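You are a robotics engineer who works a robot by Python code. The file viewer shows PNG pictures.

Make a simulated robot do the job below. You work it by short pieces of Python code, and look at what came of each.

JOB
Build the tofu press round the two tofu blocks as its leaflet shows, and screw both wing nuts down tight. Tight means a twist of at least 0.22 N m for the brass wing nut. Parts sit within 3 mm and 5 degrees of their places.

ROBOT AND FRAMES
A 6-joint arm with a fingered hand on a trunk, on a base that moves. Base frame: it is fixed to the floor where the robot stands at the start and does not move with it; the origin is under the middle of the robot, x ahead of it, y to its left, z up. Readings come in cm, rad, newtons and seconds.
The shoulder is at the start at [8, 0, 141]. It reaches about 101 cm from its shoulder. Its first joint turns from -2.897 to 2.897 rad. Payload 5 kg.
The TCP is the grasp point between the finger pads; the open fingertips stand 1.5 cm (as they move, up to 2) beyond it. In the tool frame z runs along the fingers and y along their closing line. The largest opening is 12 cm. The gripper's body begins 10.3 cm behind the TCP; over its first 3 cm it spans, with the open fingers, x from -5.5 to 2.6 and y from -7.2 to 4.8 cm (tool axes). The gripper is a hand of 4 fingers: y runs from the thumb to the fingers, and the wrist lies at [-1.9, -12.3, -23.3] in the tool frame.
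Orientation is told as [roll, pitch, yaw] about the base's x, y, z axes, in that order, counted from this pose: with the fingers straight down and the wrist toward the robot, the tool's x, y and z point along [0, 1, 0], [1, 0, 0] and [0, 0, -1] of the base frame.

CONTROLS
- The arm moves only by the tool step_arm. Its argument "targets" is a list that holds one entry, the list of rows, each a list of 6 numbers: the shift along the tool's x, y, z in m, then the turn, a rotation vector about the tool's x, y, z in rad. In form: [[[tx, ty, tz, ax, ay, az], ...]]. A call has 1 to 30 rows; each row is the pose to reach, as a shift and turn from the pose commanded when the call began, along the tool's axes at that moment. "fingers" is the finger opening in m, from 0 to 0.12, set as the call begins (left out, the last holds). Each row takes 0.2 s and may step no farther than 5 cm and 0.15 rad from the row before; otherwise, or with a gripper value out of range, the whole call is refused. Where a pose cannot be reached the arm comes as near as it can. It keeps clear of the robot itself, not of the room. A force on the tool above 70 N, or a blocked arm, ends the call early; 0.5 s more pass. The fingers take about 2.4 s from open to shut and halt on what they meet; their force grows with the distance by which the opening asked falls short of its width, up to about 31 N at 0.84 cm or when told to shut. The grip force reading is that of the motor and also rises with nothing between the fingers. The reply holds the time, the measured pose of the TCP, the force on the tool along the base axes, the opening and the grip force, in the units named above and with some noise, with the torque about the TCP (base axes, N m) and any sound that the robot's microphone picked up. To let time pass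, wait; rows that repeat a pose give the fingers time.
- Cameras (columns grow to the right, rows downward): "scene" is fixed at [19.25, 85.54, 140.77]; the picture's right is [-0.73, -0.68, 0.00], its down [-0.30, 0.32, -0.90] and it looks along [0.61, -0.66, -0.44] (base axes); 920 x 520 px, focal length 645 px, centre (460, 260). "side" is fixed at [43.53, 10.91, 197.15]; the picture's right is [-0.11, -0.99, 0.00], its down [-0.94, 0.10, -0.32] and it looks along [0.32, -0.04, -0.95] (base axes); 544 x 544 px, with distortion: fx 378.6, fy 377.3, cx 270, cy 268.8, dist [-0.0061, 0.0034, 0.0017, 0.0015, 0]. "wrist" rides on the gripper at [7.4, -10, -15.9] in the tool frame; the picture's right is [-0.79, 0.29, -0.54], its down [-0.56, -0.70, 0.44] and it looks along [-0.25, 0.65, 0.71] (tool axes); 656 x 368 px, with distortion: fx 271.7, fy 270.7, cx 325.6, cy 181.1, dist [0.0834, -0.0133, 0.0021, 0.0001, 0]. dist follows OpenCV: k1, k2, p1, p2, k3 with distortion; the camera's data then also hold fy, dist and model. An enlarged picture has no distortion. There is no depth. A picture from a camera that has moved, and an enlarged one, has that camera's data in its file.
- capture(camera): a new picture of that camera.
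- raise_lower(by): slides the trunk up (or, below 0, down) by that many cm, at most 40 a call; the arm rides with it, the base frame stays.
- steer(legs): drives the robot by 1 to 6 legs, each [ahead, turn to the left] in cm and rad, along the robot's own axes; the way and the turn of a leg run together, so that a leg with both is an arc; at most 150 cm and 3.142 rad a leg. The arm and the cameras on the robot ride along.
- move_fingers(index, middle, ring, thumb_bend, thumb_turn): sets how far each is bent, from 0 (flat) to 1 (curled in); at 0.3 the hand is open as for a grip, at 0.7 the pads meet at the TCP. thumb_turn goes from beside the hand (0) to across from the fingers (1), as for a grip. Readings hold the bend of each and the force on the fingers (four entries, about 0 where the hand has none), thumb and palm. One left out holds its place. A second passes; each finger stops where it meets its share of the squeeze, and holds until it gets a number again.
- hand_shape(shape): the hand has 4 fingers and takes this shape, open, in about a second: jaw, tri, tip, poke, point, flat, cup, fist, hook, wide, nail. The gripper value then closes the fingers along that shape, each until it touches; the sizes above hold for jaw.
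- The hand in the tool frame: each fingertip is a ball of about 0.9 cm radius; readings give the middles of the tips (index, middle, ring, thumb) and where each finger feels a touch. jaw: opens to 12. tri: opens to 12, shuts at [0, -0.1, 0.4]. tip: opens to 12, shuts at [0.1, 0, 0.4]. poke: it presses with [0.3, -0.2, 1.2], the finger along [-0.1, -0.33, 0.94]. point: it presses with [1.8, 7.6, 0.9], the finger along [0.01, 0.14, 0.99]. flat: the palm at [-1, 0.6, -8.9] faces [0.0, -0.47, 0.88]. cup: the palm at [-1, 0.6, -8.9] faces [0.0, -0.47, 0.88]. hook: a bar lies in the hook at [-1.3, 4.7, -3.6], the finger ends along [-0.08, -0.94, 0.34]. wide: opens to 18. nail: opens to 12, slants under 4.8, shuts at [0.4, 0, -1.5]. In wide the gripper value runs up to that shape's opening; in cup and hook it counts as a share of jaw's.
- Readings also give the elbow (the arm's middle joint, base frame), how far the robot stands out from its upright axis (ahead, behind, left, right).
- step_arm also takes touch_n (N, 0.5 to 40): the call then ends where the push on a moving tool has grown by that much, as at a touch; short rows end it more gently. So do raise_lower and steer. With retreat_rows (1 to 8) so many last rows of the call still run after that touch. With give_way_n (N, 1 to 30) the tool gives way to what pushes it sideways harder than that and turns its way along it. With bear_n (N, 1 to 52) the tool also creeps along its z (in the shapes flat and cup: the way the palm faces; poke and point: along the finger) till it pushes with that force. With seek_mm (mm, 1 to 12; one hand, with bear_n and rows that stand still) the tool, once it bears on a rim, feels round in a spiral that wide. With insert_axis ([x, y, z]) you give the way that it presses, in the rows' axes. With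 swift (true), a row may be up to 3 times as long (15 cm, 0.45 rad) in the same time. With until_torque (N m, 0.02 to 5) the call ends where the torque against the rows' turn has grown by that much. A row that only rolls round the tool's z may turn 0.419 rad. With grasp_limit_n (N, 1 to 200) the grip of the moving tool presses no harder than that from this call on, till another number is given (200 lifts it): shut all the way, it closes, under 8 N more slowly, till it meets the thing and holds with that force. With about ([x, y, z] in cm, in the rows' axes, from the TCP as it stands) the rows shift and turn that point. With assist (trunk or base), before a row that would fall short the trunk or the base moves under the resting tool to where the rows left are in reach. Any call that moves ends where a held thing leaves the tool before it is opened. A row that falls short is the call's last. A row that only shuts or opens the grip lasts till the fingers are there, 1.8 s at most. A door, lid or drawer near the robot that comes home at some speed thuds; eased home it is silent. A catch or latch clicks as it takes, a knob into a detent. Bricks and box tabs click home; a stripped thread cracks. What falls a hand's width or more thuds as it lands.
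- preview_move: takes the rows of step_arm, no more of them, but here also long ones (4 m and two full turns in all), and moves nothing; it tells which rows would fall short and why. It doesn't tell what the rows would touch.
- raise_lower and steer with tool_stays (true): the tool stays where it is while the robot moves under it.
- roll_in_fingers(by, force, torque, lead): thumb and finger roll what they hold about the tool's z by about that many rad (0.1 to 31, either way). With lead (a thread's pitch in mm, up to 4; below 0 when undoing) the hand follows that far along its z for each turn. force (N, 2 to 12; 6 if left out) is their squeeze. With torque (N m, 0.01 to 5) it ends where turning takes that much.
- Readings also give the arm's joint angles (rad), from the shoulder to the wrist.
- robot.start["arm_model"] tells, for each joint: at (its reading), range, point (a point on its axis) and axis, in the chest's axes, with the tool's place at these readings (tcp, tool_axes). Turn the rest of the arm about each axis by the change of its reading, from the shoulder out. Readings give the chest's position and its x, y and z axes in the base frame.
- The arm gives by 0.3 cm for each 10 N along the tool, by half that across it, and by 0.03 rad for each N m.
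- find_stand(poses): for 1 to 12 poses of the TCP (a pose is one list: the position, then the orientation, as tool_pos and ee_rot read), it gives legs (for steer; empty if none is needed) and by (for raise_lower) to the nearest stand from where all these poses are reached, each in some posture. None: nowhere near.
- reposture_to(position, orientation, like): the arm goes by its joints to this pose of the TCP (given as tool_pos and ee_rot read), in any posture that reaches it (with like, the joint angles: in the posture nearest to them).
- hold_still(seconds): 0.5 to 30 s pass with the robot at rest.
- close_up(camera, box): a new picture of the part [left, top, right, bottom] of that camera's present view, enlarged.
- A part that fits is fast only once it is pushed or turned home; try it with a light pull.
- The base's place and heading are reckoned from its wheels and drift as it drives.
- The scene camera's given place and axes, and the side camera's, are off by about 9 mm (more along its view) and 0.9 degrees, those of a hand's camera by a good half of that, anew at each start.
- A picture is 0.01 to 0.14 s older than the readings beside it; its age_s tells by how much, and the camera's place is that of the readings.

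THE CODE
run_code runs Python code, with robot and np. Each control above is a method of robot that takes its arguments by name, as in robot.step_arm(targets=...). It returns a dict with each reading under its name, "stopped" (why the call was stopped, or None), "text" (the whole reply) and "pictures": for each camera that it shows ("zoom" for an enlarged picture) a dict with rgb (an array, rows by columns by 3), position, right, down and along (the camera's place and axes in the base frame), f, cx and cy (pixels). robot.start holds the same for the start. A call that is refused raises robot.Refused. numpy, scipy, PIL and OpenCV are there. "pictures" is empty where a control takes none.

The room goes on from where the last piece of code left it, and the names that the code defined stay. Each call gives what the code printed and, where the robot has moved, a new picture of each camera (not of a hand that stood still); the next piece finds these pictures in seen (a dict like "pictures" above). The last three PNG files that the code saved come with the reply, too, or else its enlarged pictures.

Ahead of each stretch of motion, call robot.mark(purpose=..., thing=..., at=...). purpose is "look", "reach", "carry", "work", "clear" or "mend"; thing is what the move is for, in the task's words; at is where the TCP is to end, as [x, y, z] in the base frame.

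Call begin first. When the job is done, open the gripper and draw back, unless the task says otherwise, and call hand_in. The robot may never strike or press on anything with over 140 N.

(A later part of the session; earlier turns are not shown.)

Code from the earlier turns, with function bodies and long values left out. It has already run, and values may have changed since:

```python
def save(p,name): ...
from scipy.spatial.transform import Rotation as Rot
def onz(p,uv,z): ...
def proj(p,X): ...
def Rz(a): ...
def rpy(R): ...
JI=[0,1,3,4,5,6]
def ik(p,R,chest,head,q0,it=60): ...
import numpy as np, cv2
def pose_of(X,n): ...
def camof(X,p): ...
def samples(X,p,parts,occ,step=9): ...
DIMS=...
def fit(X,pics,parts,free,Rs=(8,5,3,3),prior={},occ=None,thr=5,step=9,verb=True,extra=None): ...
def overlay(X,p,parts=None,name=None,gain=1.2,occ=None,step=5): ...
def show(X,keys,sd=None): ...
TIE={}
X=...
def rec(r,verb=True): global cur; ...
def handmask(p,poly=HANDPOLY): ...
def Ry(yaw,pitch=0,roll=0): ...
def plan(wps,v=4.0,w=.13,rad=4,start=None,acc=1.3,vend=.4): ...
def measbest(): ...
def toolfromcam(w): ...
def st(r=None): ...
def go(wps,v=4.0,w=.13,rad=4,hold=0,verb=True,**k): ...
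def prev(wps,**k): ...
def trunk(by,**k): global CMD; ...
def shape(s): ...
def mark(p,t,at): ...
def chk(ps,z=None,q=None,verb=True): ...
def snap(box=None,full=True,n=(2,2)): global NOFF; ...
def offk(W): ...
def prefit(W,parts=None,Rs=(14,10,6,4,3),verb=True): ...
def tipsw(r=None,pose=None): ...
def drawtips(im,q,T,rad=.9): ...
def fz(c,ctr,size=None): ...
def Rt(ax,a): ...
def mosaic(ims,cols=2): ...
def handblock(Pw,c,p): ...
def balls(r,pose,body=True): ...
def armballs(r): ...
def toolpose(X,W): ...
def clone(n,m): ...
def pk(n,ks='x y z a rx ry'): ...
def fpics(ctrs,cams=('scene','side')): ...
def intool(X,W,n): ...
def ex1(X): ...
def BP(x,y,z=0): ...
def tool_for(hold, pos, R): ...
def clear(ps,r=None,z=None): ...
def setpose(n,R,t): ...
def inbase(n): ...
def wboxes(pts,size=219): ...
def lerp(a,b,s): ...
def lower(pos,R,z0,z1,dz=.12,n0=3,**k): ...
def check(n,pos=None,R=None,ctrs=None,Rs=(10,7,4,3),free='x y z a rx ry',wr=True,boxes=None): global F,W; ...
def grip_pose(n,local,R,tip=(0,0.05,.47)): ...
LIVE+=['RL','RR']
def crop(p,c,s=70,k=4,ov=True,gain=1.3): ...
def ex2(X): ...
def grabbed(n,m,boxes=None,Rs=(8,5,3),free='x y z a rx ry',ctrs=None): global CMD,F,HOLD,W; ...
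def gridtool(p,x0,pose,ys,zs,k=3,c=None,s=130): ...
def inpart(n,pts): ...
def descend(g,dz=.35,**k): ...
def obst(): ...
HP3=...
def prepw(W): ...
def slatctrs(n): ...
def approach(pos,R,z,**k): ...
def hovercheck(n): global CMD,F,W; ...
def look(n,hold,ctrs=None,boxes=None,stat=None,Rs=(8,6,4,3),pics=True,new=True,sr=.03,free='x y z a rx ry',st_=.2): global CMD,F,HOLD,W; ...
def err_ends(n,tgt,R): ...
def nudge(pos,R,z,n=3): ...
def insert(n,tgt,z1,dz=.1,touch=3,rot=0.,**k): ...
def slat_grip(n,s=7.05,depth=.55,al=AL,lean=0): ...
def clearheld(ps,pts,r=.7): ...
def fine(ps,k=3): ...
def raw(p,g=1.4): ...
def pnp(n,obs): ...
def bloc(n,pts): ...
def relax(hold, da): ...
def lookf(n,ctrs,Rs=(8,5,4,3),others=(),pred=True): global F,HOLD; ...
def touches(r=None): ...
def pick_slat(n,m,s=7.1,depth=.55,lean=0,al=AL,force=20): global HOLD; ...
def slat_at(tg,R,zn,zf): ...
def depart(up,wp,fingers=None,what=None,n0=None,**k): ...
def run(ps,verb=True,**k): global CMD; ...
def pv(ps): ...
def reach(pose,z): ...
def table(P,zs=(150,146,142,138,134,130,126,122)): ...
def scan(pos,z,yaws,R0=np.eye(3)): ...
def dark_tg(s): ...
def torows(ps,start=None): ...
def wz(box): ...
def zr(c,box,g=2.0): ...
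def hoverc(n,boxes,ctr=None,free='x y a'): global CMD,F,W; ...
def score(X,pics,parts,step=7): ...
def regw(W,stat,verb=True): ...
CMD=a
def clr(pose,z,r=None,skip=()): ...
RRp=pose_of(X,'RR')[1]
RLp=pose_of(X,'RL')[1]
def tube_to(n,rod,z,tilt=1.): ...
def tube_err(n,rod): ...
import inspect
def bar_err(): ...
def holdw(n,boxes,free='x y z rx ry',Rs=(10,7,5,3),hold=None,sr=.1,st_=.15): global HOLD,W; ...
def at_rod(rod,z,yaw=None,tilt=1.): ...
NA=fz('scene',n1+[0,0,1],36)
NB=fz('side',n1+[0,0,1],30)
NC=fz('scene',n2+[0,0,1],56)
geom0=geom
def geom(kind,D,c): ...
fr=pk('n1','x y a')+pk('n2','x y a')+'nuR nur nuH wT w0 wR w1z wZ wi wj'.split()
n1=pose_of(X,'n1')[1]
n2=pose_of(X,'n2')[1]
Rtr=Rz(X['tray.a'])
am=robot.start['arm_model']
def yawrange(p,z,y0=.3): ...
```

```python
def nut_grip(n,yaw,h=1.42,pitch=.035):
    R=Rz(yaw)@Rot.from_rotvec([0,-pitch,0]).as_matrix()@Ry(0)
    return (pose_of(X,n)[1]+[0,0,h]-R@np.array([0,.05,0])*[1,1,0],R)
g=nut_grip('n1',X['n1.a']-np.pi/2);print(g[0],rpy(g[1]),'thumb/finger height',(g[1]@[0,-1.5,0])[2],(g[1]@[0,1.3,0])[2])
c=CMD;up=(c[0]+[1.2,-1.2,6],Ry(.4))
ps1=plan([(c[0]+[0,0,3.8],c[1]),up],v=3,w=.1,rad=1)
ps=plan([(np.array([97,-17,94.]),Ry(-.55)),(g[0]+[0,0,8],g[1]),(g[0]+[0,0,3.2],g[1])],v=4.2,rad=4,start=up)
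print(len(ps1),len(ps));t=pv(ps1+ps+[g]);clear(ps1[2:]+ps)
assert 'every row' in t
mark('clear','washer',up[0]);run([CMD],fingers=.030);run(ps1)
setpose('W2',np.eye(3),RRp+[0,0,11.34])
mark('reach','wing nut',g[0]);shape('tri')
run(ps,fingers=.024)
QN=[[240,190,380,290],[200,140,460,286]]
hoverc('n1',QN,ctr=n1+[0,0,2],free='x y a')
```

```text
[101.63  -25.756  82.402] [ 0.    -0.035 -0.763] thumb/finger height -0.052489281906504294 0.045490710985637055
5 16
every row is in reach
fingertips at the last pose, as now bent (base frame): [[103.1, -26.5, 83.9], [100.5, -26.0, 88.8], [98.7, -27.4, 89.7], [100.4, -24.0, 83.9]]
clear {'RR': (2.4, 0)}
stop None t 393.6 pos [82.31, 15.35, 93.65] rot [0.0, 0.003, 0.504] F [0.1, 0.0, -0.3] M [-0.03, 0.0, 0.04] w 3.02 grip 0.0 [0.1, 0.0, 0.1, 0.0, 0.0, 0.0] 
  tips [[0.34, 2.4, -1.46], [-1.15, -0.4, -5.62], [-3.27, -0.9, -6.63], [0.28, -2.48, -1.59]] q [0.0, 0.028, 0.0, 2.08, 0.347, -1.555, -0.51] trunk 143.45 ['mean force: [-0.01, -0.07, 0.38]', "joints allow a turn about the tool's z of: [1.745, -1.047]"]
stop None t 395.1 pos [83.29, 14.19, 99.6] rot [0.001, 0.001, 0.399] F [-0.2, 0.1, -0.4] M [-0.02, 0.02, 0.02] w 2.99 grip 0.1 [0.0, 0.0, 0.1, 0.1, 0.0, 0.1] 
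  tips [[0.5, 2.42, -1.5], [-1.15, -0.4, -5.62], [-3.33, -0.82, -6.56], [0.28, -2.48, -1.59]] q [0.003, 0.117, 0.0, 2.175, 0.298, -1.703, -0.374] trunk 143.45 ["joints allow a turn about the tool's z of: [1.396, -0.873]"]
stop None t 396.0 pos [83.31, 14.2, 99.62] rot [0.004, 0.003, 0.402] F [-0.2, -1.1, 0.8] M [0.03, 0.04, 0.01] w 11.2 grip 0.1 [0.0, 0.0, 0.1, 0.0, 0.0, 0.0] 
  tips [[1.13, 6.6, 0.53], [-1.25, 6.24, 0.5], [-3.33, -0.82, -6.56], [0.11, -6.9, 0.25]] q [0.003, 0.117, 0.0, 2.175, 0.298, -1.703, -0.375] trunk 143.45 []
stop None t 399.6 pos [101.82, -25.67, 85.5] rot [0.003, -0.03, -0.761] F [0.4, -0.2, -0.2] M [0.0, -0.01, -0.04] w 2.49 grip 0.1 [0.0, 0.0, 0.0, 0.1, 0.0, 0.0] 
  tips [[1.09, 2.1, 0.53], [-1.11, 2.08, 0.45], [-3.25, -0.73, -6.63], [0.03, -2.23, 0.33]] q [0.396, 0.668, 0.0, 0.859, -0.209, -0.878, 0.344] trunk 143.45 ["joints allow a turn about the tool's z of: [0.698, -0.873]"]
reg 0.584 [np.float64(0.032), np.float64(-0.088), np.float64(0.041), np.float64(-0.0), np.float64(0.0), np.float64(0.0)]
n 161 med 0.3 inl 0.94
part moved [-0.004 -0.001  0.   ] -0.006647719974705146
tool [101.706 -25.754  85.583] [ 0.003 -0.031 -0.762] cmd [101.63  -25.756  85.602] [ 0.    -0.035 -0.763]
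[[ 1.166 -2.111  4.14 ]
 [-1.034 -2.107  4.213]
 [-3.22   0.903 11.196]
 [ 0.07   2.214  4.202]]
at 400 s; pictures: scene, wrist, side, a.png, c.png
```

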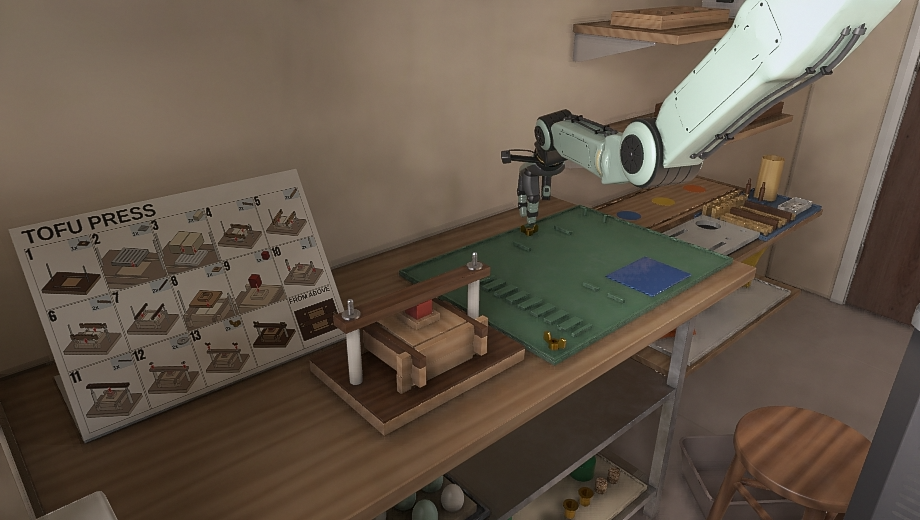

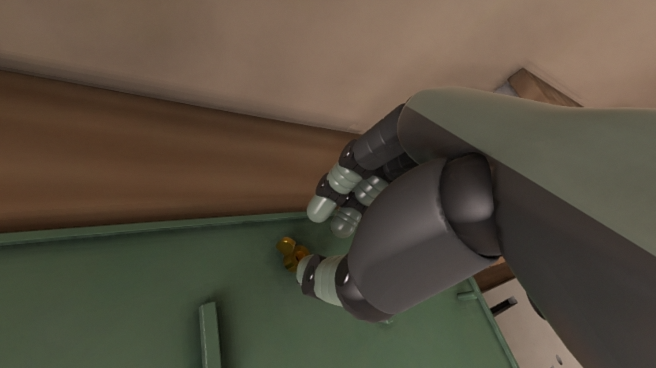

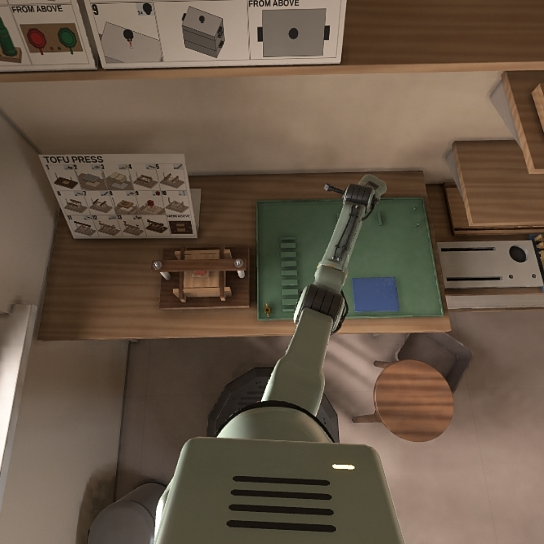

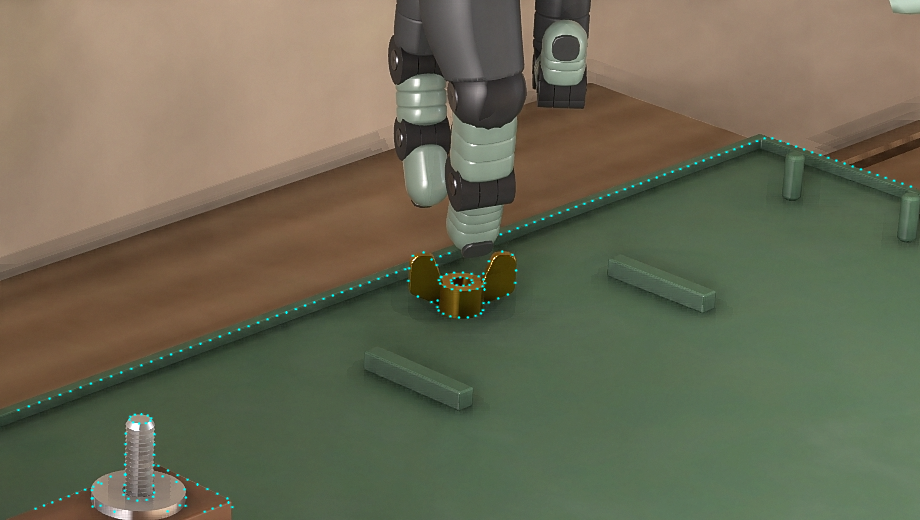

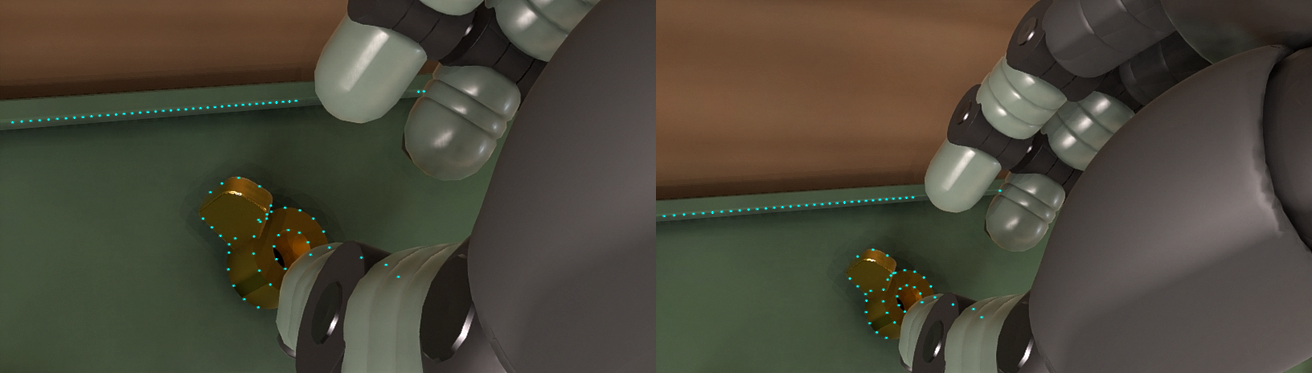

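```python
g=nut_grip('n1',X['n1.a']-np.pi/2,h=1.42)
ps=[(g[0]+[0,0,z],g[1]) for z in(2.5,1.7,1.0,.55,.3,.15,.05,-.03,-.11,-.19,-.27)]
r=run(ps,touch_n=2)
hoverc('n1',QN,ctr=n1+[0,0,1],free='x y a')
```

```text
stop stopped in row 10: the force on the tool changed by as much as was asked; the commanded pose now lies on the row's line, as far along as the tool got t 402.4 pos [101.61, -25.62, 82.39] rot [-0.005, -0.039, -0.768] F [0.1, -0.1, 1.0] M [0.01, -0.05, -0.01] w 2.48 grip 0.1 [0.1, 0.0, 0.0, 0.1, 0.4, 0.0] 
  tips [[1.09, 2.1, 0.53], [-1.11, 2.08, 0.45], [-3.25, -0.73, -6.63], [0.03, -2.23, 0.33]] q [0.393, 0.689, 0.0, 0.721, -0.258, -0.763, 0.401] trunk 143.45 ['touch: [-, -, -, [0.58, -2.65, 1.5]]', "joints allow a turn about the tool's z of: [0.524, -0.698]", "stopped in row 10: the force on the tool changed by as much as was asked; the commanded pose now lies on the row's line, as far along as the tool got"]
reg 0.484 [np.float64(0.064), np.float64(-0.069), np.float64(-0.023), np.float64(-0.0), np.float64(0.0), np.float64(-0.0)]
n 183 med 0.29 inl 0.93
part moved [0.007 0.004 0.   ] 0.013970411839281827
tool [101.568 -25.78   82.379] [-0.005 -0.039 -0.77 ] cmd [101.504 -25.711  82.401] [-0.005 -0.039 -0.77 ]
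[[ 0.993 -2.055  0.943]
 [-1.206 -2.001  1.034]
 [-3.264  1.115  8.01 ]
 [-0.005  2.294  0.979]]
at 402 s; pictures: scene, wrist, side, a.png, c.png
```

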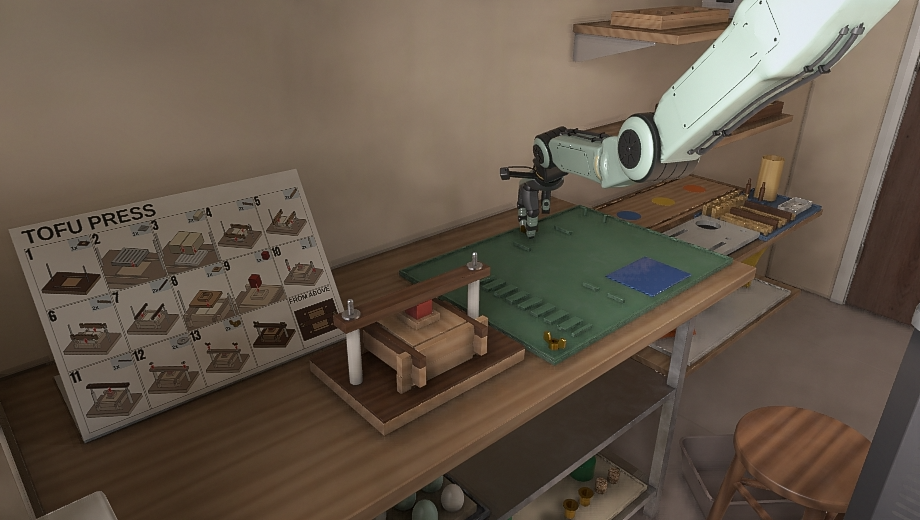

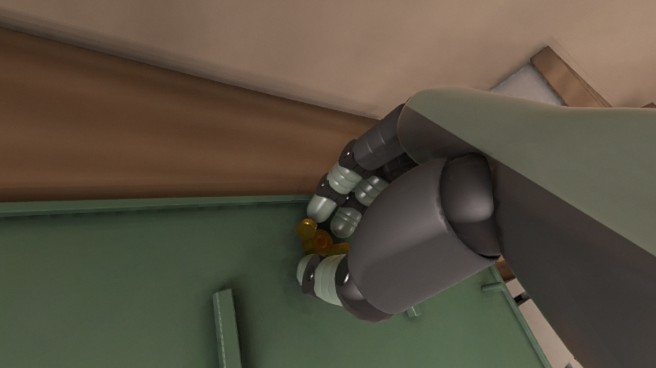

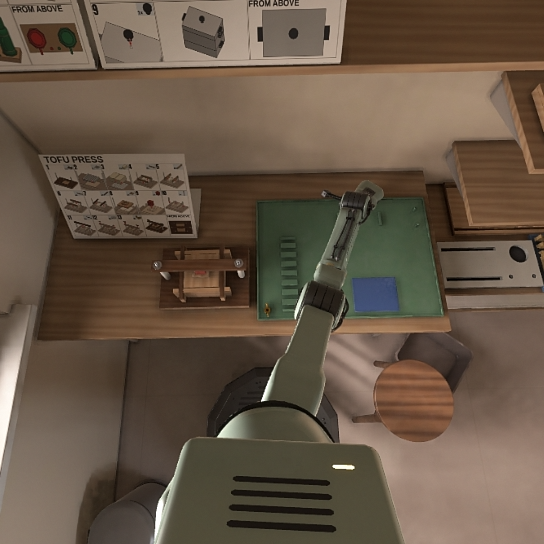

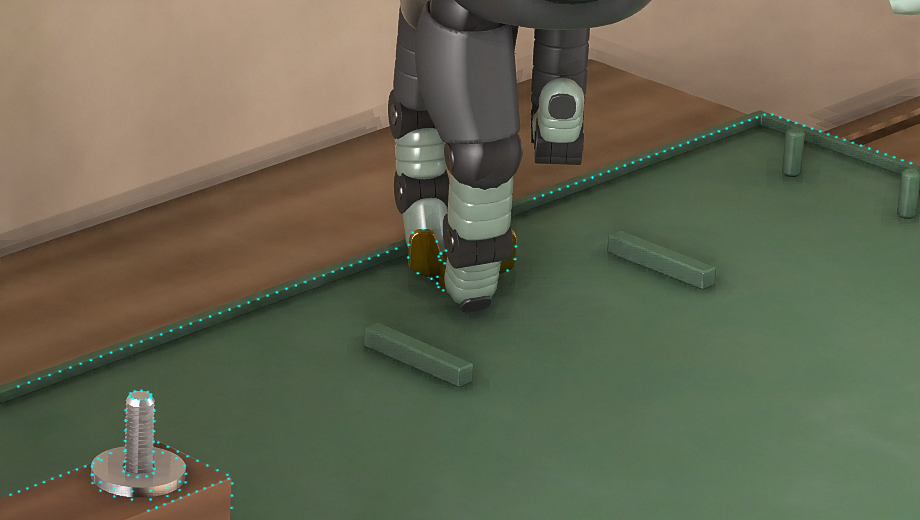

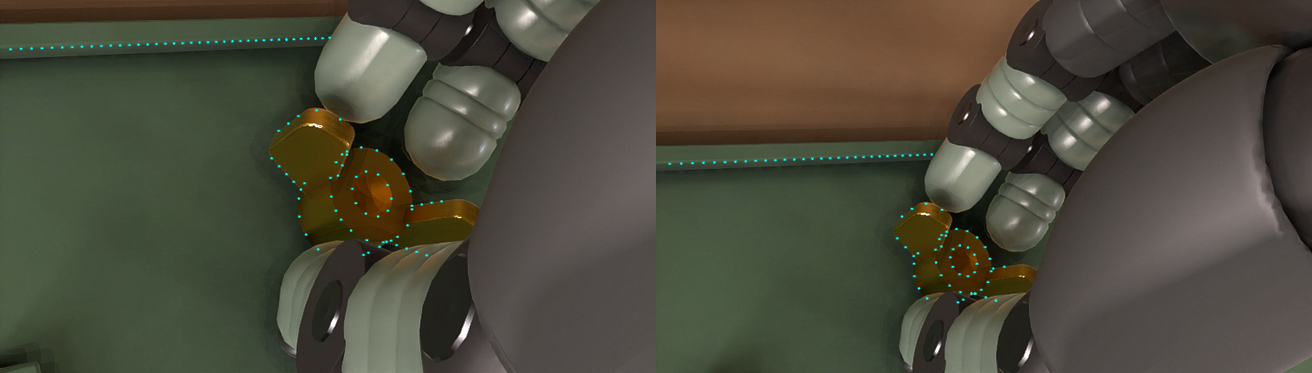

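```python
r=run([CMD]*4,fingers=0,grasp_limit_n=14)
hoverc('n1',QN,ctr=n1+[0,0,1],free='x y a')
print('touch in nut',inpart('n1',np.array([t for t in cur['touch'] if t is not None and len(t)==3])@CMD[1].T+CMD[0]))
```

```text
stop None t 404.4 pos [101.61, -25.63, 82.37] rot [-0.005, -0.04, -0.768] F [-0.4, 0.0, -0.2] M [0.02, -0.01, 0.02] w 0.84 grip 11.9 [6.5, 4.5, 0.0, 0.1, 10.2, 0.1] 
  tips [[1.15, 1.28, 0.54], [-1.2, 1.12, 0.41], [-3.33, -0.68, -7.58], [0.03, -1.52, 0.3]] q [0.393, 0.689, 0.0, 0.721, -0.258, -0.761, 0.401] trunk 143.45 ['mean force: [0.15, -0.01, 0.51]', 'touch: [[0.68, 0.67, 0.51], [-0.79, 0.7, 0.43], -, [0.01, -0.76, 0.43]]', "joints allow a turn about the tool's z of: [0.524, -0.698]"]
reg 0.4 [np.float64(-0.013), np.float64(0.048), np.float64(-0.014), np.float64(0.0), np.float64(-0.0), np.float64(-0.0)]
n 72 med 0.4 inl 0.99
part moved [0.003 0.006 0.   ] 0.06891284120945529
tool [101.497 -25.666  82.371] [-0.005 -0.04  -0.77 ] cmd [101.568 -25.78   82.379] [-0.005 -0.039 -0.77 ]
[[ 1.013 -1.182  0.894]
 [-1.314 -0.822  1.03 ]
 [-3.219  1.458  8.954]
 [ 0.131  1.708  1.029]]
touch in nut [[ 0.596 -0.535  0.903]
 [-0.871 -0.439  0.992]
 [ 0.047  0.948  0.93 ]]
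at 404 s; pictures: scene, wrist, side, a.png, c.png
```

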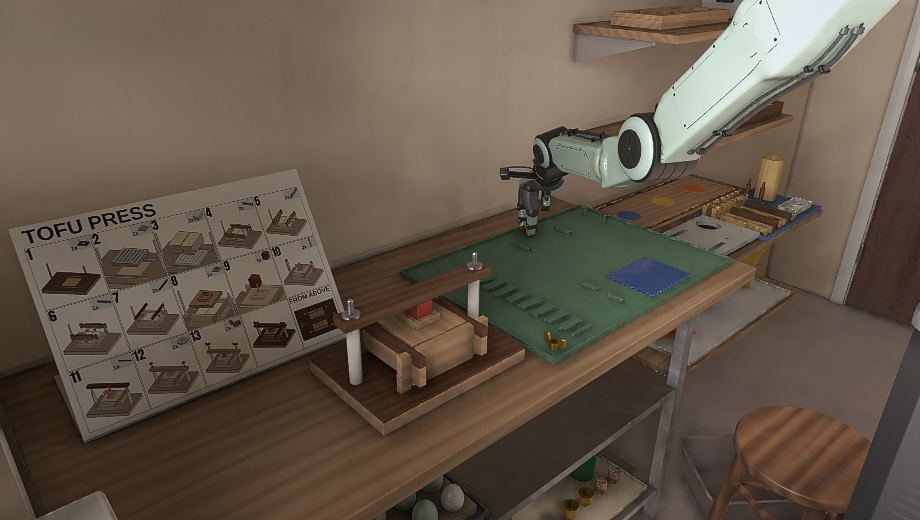

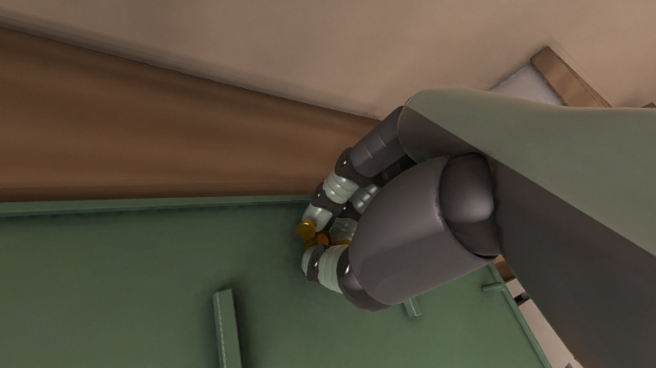

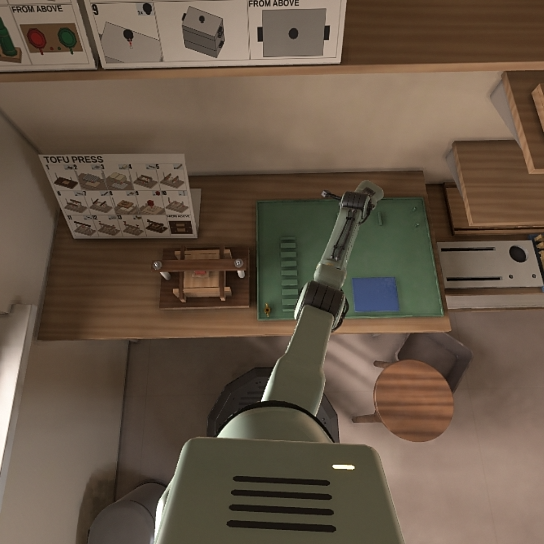

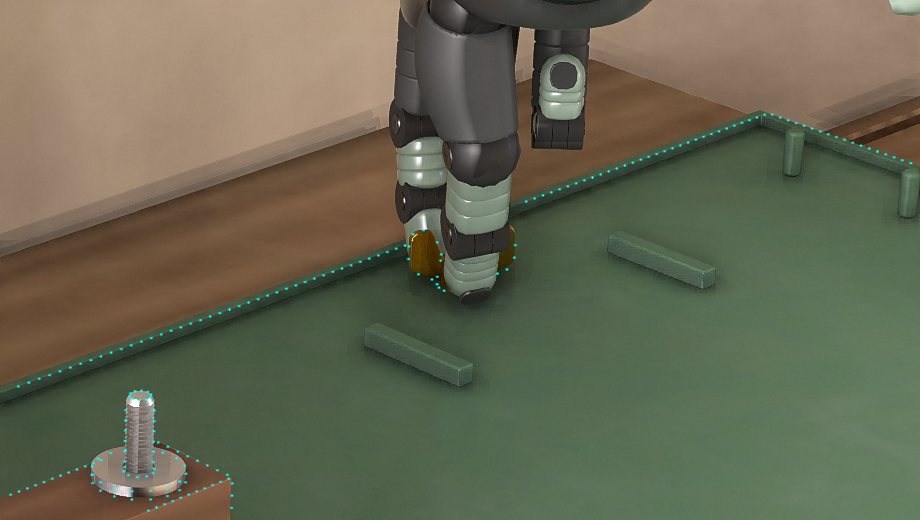

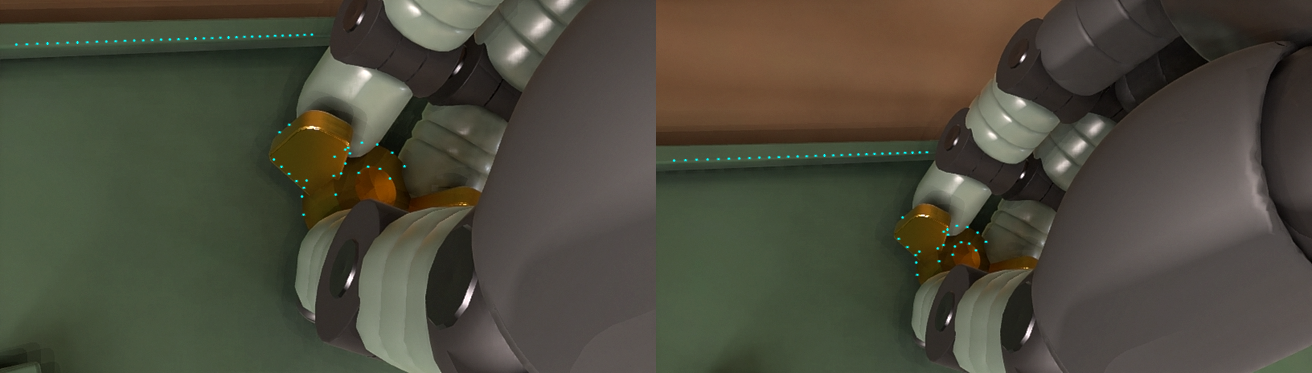

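```python
clone('n1','N1');Rn,tn=pose_of(X,'N1');HOLD=(CMD[1].T@(tn-CMD[0]),CMD[1].T@Rn);print(HOLD[0],HOLD[1][:,2])
mark('carry','wing nut',RLp+[0,0,15.2]);trunk(11.5);print(CMD[0])
QN=[[265,195,375,280],[200,140,460,286]]
holdw('N1',QN,free='x y z a rx ry',sr=.04,st_=.08,Rs=(7,5,3))
hov=at_rod(RLp,X['rodH']+1.0,yaw=1.35,tilt=1);c=CMD
wps=[(np.array([94,-5,100.]),Ry(-.1)),(np.array([88,20,102.]),Ry(.7)),(hov[0]+[0,0,3],hov[1]),hov]
ps=plan(wps,v=3.6,w=.11,rad=3,acc=.9,vend=.3);print(len(ps),rpy(hov[1]));chk(ps);clear(ps[:-4]);t=pv(ps)
```

```text
[0.046 0.151 1.396] [-0.005  0.04  -0.999]
stop None t 406.4 pos [101.59, -25.72, 93.84] rot [-0.007, -0.039, -0.767] F [0.8, -0.6, -0.5] M [0.01, -0.01, 0.01] w 0.84 grip 12.1 [6.6, 4.6, 0.1, 0.0, 10.1, 0.0] 
  tips [[1.15, 1.28, 0.54], [-1.2, 1.12, 0.41], [-3.36, -0.45, -7.77], [0.03, -1.52, 0.3]] q [0.393, 0.689, 0.0, 0.719, -0.26, -0.759, 0.403] trunk 155.03 ['touch: [[0.61, 0.68, 0.55], [-0.69, 0.67, 0.42], -, [0.01, -0.82, 0.37]]']
[101.497 -25.666  93.871]
n 93 med 0.36 inl 0.97
hold [0.025 0.14  1.391] axis in tool [ 0.026  0.044 -0.999] shift [-0.022 -0.011 -0.006] sd [0.028 0.045 0.059 0.015 0.017 0.021]
25 [ 0.026 -0.044  1.349]
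rows 25 maxerr 0.0 qmin [-0.39  0.17  0.8  -0.23 -1.54 -1.  ] qmax [ 0.39  0.65  1.8   0.6  -0.79  0.36] maxdq 0.15 elbow low [ 47.  10. 116.] elbow end [ 51.  16. 117.]
clear {'RL': (3.9, 0)}
every row is in reach
fingertips at the last pose, as now bent (base frame): [[83.1, 40.5, 99.0], [85.5, 39.9, 99.0], [87.3, 37.5, 107.1], [83.7, 37.6, 99.0]]
at 406 s; pictures: scene, wrist, side, c.png
```

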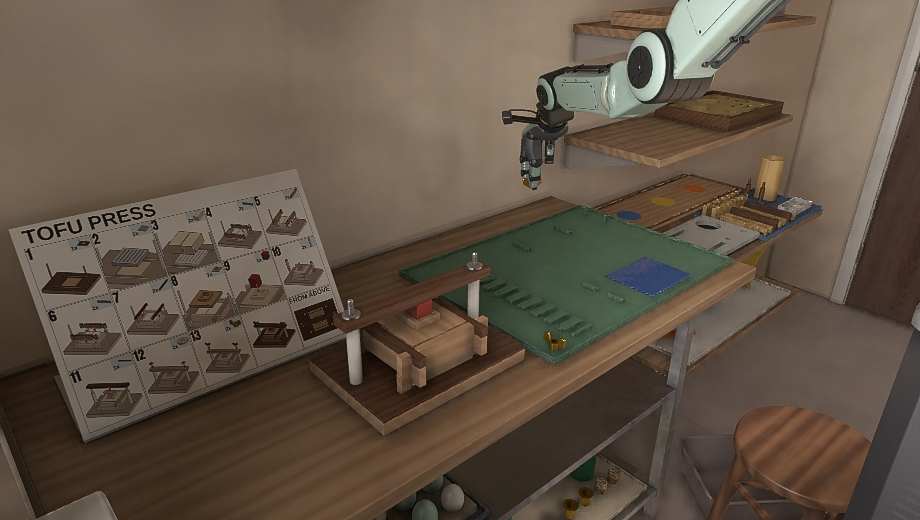

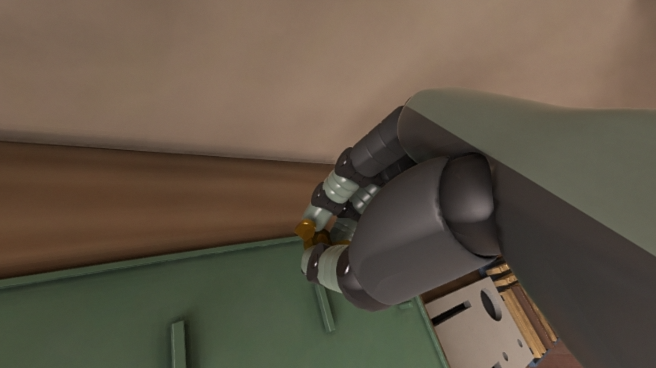

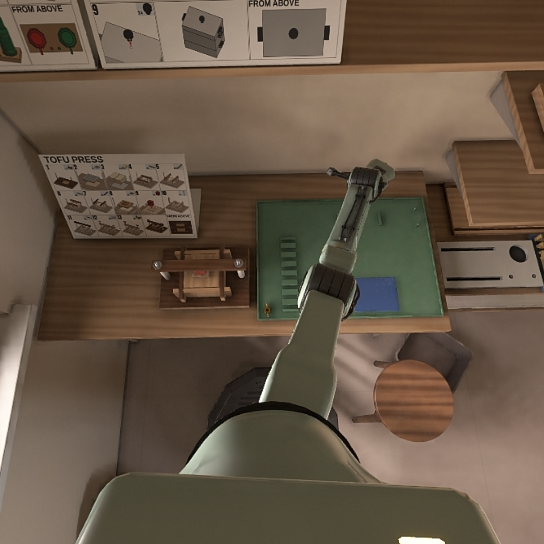

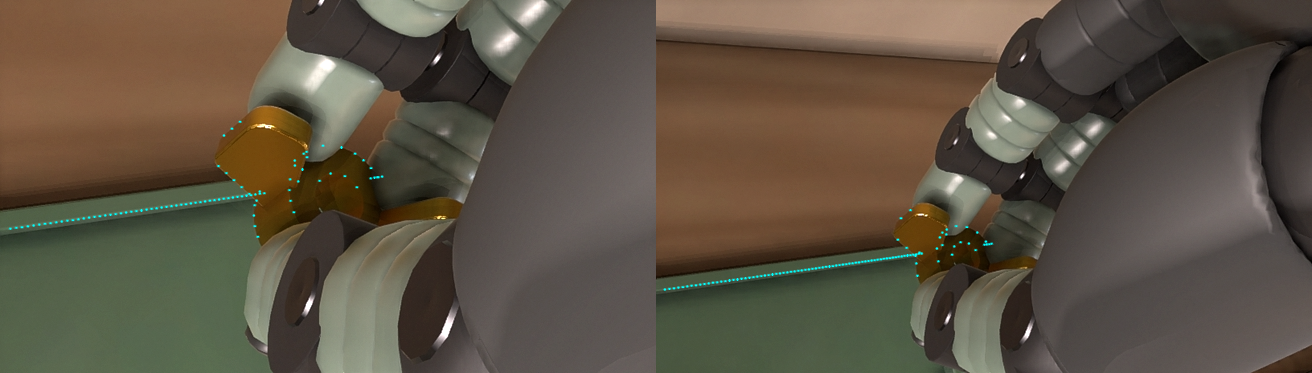

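```python
HOLD=(np.array([.035,.145,1.395]),Rot.from_rotvec(np.cross(HOLD[1][:,2],[.008,.042,-.999])).as_matrix()@HOLD[1]);print(HOLD[1][:,2])
hov=at_rod(RLp,X['rodH']+1.0,yaw=1.35,tilt=1)
wps[-2:]=[(hov[0]+[0,0,3],hov[1]),hov]
ps=plan(wps,v=3.6,w=.11,rad=3,acc=.9,vend=.3);run(ps)
W=prepw(snap([[275,200,385,275],[130,245,349,368],[200,140,460,286]]));F=fpics([RLp+[0,0,15]])
save(raw(W[1],1.5),'c.png');save(raw(fz('scene',RLp+[0,0,15],75),1.5),'a.png');save(raw(F[1],1.3),'b.png')
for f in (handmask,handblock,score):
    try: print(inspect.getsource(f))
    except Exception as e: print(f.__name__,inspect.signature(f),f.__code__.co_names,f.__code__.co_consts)
print(HP3,[k for k in W[1].keys()]);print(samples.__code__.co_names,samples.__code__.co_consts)
```

```text
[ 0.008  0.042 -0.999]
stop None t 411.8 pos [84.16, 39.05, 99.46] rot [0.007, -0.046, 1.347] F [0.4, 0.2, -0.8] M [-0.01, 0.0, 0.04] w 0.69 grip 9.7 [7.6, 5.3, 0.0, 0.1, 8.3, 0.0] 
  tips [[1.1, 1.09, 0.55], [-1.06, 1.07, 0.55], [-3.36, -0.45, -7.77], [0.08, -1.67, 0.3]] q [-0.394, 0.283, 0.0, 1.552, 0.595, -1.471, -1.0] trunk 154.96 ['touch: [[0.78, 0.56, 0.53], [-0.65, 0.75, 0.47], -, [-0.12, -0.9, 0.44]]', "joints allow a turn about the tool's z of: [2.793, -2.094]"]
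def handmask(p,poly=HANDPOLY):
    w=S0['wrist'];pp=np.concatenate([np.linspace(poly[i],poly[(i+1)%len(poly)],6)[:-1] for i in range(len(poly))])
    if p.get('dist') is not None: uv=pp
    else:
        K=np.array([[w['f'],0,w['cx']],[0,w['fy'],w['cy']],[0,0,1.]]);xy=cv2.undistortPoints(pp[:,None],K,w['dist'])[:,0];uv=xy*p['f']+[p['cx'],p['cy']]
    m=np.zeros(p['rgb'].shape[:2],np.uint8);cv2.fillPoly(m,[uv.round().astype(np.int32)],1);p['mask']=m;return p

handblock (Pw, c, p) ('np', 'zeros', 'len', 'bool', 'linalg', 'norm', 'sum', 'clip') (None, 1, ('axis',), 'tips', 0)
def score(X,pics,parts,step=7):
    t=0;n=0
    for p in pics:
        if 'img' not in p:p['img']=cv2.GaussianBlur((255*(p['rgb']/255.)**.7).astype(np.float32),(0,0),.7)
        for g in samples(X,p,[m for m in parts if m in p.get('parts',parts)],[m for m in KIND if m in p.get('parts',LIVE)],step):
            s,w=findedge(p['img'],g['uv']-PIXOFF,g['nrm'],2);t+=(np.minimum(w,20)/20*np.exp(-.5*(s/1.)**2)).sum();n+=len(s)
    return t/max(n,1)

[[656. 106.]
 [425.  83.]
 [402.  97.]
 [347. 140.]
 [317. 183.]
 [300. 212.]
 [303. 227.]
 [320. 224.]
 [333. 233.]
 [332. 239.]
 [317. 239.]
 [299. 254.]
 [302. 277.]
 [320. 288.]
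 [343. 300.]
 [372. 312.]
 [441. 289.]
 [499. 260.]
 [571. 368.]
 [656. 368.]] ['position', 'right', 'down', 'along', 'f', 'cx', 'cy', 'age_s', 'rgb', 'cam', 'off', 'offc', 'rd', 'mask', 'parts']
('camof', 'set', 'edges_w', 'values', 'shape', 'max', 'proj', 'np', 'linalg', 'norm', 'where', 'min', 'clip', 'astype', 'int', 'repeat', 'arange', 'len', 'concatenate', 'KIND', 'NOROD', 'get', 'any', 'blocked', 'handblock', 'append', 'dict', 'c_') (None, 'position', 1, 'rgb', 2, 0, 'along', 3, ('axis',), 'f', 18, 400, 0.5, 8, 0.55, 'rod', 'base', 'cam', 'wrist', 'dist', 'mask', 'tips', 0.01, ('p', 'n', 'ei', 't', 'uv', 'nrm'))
at 412 s; pictures: scene, wrist, side, c.png, a.png, b.png
```

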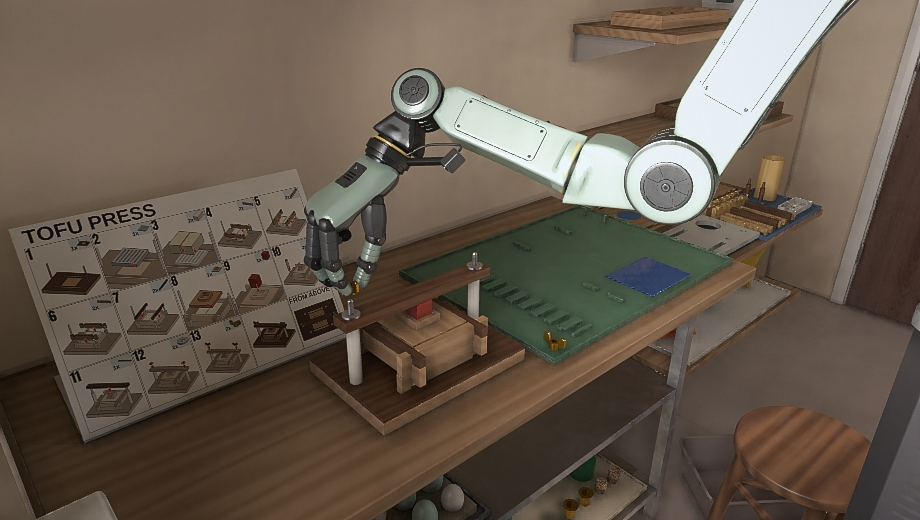

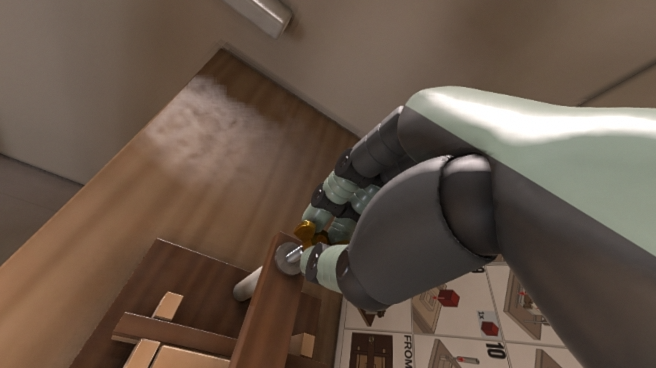

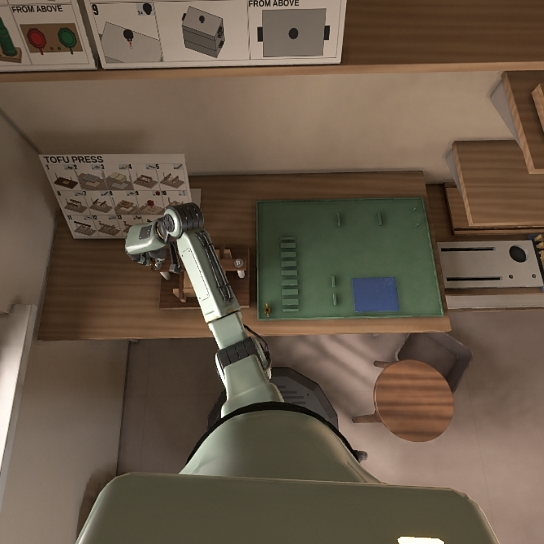

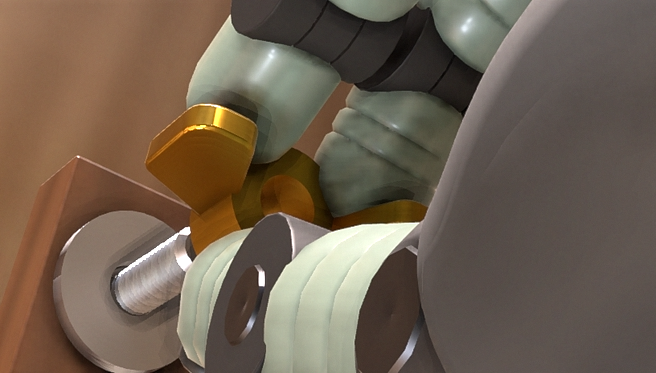

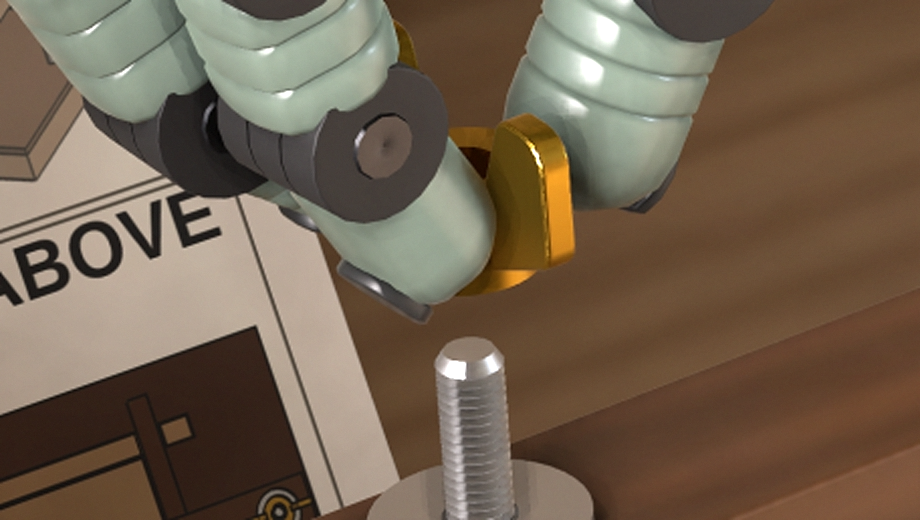

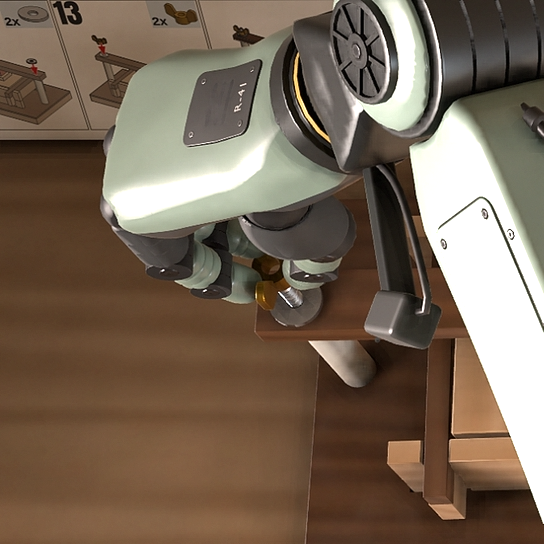

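```python
def gold(p):
    a=cv2.GaussianBlur(p['rgb'].astype(np.float32),(0,0),1);R_,G_,B_=a[...,0],a[...,1],a[...,2]
    return ((B_<.27*R_)&(G_>.42*R_)&(G_<1.05*R_)&(R_>25)).astype(np.uint8)
def goldpic(p,n,d=4):
    q={k:v for k,v in p.items() if k not in('tips','mask')};g=cv2.morphologyEx(gold(p),cv2.MORPH_OPEN,np.ones((3,3),np.uint8))
    q['mask']=(1-cv2.dilate(g,cv2.getStructuringElement(cv2.MORPH_ELLIPSE,(2*d+1,2*d+1)))).astype(np.uint8);q['parts']=[n];return q
QN3=[[275,200,385,275],[130,245,349,368],[200,140,460,286]]
def looknut(n,rod,hold=None,free='x y z a rx ry',Rs=(14,10,7,5,3),sr=.05,st_=.2,boxes=None,upd=True):
    global W,F,CMD,HOLD,NP
    W=prepw(snap(boxes or QN3));stat=[m for m in LIVE if m!=n and m!='tray'];regw(W,stat,False);tp=toolpose(X,W)
    if hold is not None:setpose(n,tp[1]@hold[1],tp[0]+tp[1]@hold[0])
    c=pose_of(X,n)[1]+[0,0,1];F=[fz('scene',c),fz('side',c)]
    NP=[goldpic(p,n) for p in [W[1]]+F]
    sd=fit(X,NP,[n],pk(n,free),Rs=Rs,prior={x:(X[x],st_ if i<3 else sr) for i,x in enumerate(pk(n))},step=4)
    print('tool',tp[0],rpy(tp[1]),'cmd',CMD[0],rpy(CMD[1]))
    if upd:CMD=tp
    HOLD=intool(X,W,n);print('hold',HOLD[0],HOLD[1][:,2],'sd',np.array(list(sd.values())));tube_err(n,rod);print('nut yaw',round(X[n+'.a'],3))
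    def cr(p,s,k):
        im=overlay(X,p,parts=[n],step=6,gain=1.4);u=proj(camof(X,p),c)[0].astype(int);x0,y0=max(0,u[0]-s),max(0,u[1]-s)
        return cv2.resize(np.ascontiguousarray(np.array(im)[y0:y0+2*s,x0:x0+2*s]),(k,k),interpolation=cv2.INTER_CUBIC)
    save(np.hstack([cr(NP[1],120,560),cr(NP[2],60,560)]),'a.png');save(overlay(X,NP[0],parts=[n],step=6,gain=1.4),'b.png');save(mosaic([overlay(X,p,step=10) for p in W[2:]]),'c.png')
H0=(HOLD[0]+[0,-.17,0],HOLD[1])
looknut('N1',RLp,H0)
```

```text
n 129 med 0.48 inl 0.88
tool [84.011 39.031 99.374] [ 0.007 -0.049  1.349] cmd [83.965 39.135 99.165] [ 0.008 -0.042  1.35 ]
hold [-0.004 -0.051  1.437] [ 0.021  0.052 -0.998] sd [0.017 0.023 0.018 0.008 0.014 0.011]
foot [ 0.044 -0.292 15.033] axis [-0.013  0.007]
nut yaw 2.948
at 412 s; pictures: a.png, b.png, c.png
```

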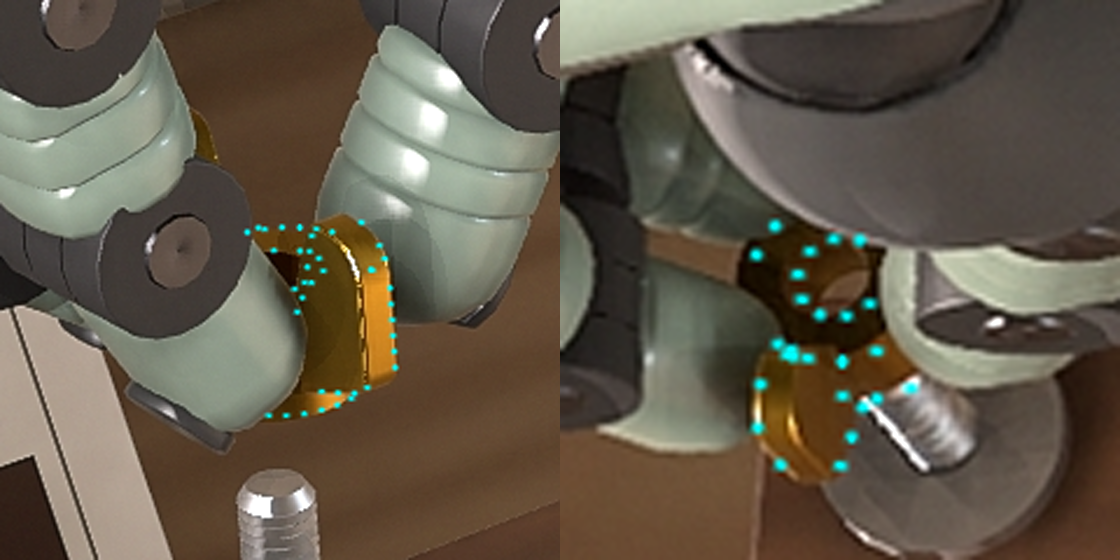

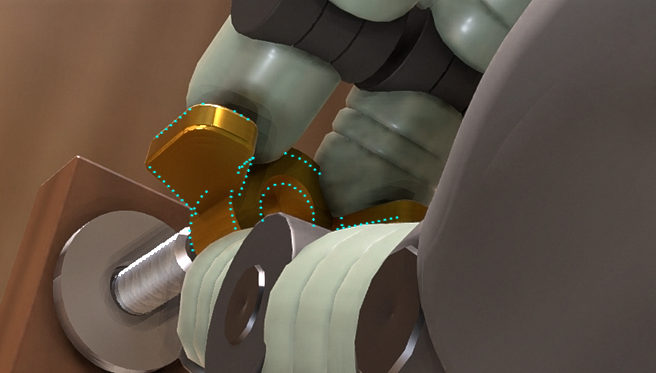

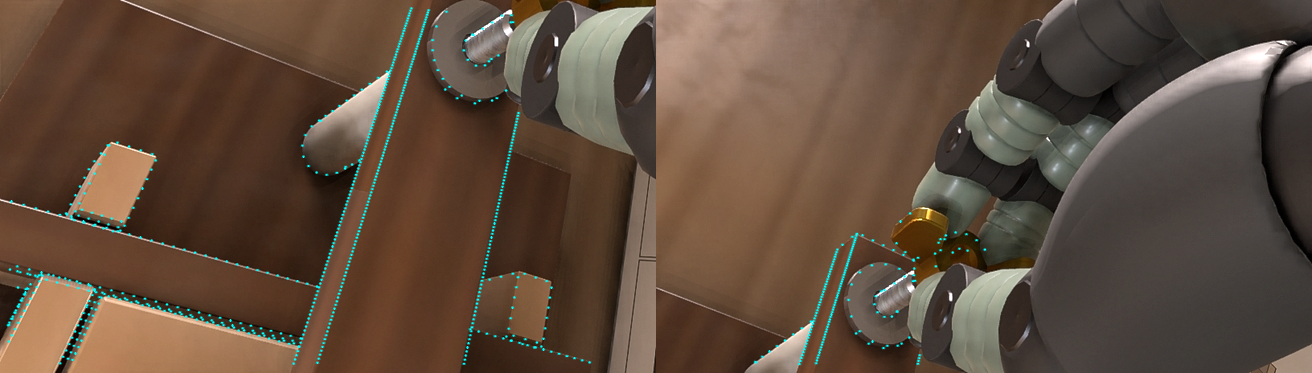

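```python
a=at_rod(RLp,X['rodH']+.2,tilt=.7)
ps=plan([(a[0]+[0,0,.3],a[1]),a],v=.35,w=.025,rad=.1,acc=.3,vend=.15);print(len(ps))
run(ps)
looknut('N1',RLp,HOLD,Rs=(8,5,3))
```

```text
4
stop None t 412.7 pos [83.97, 39.38, 98.4] rot [0.022, -0.044, 1.348] F [0.0, -0.2, -0.5] M [0.03, 0.0, 0.0] w 0.69 grip 9.5 [7.5, 5.4, 0.1, 0.0, 8.4, 0.1] 
  tips [[1.1, 1.09, 0.55], [-1.06, 1.07, 0.55], [-3.36, -0.45, -7.77], [0.08, -1.67, 0.3]] q [-0.398, 0.288, 0.0, 1.517, 0.599, -1.456, -1.005] trunk 154.96 ['touch: [[0.84, 0.6, 0.54], [-0.64, 0.77, 0.52], -, [-0.08, -0.8, 0.42]]', "joints allow a turn about the tool's z of: [2.793, -2.094]"]
n 127 med 0.44 inl 0.86
tool [83.963 39.339 98.447] [ 0.02  -0.045  1.349] cmd [83.98  39.317 98.416] [ 0.017 -0.051  1.349]
hold [-0.004 -0.077  1.409] [ 0.027  0.058 -0.998] sd [0.018 0.021 0.018 0.007 0.013 0.011]
foot [-0.028 -0.013 14.133] axis [-0.004  0.014]
nut yaw 2.948
at 413 s; pictures: scene, wrist, side, a.png, b.png, c.png
```

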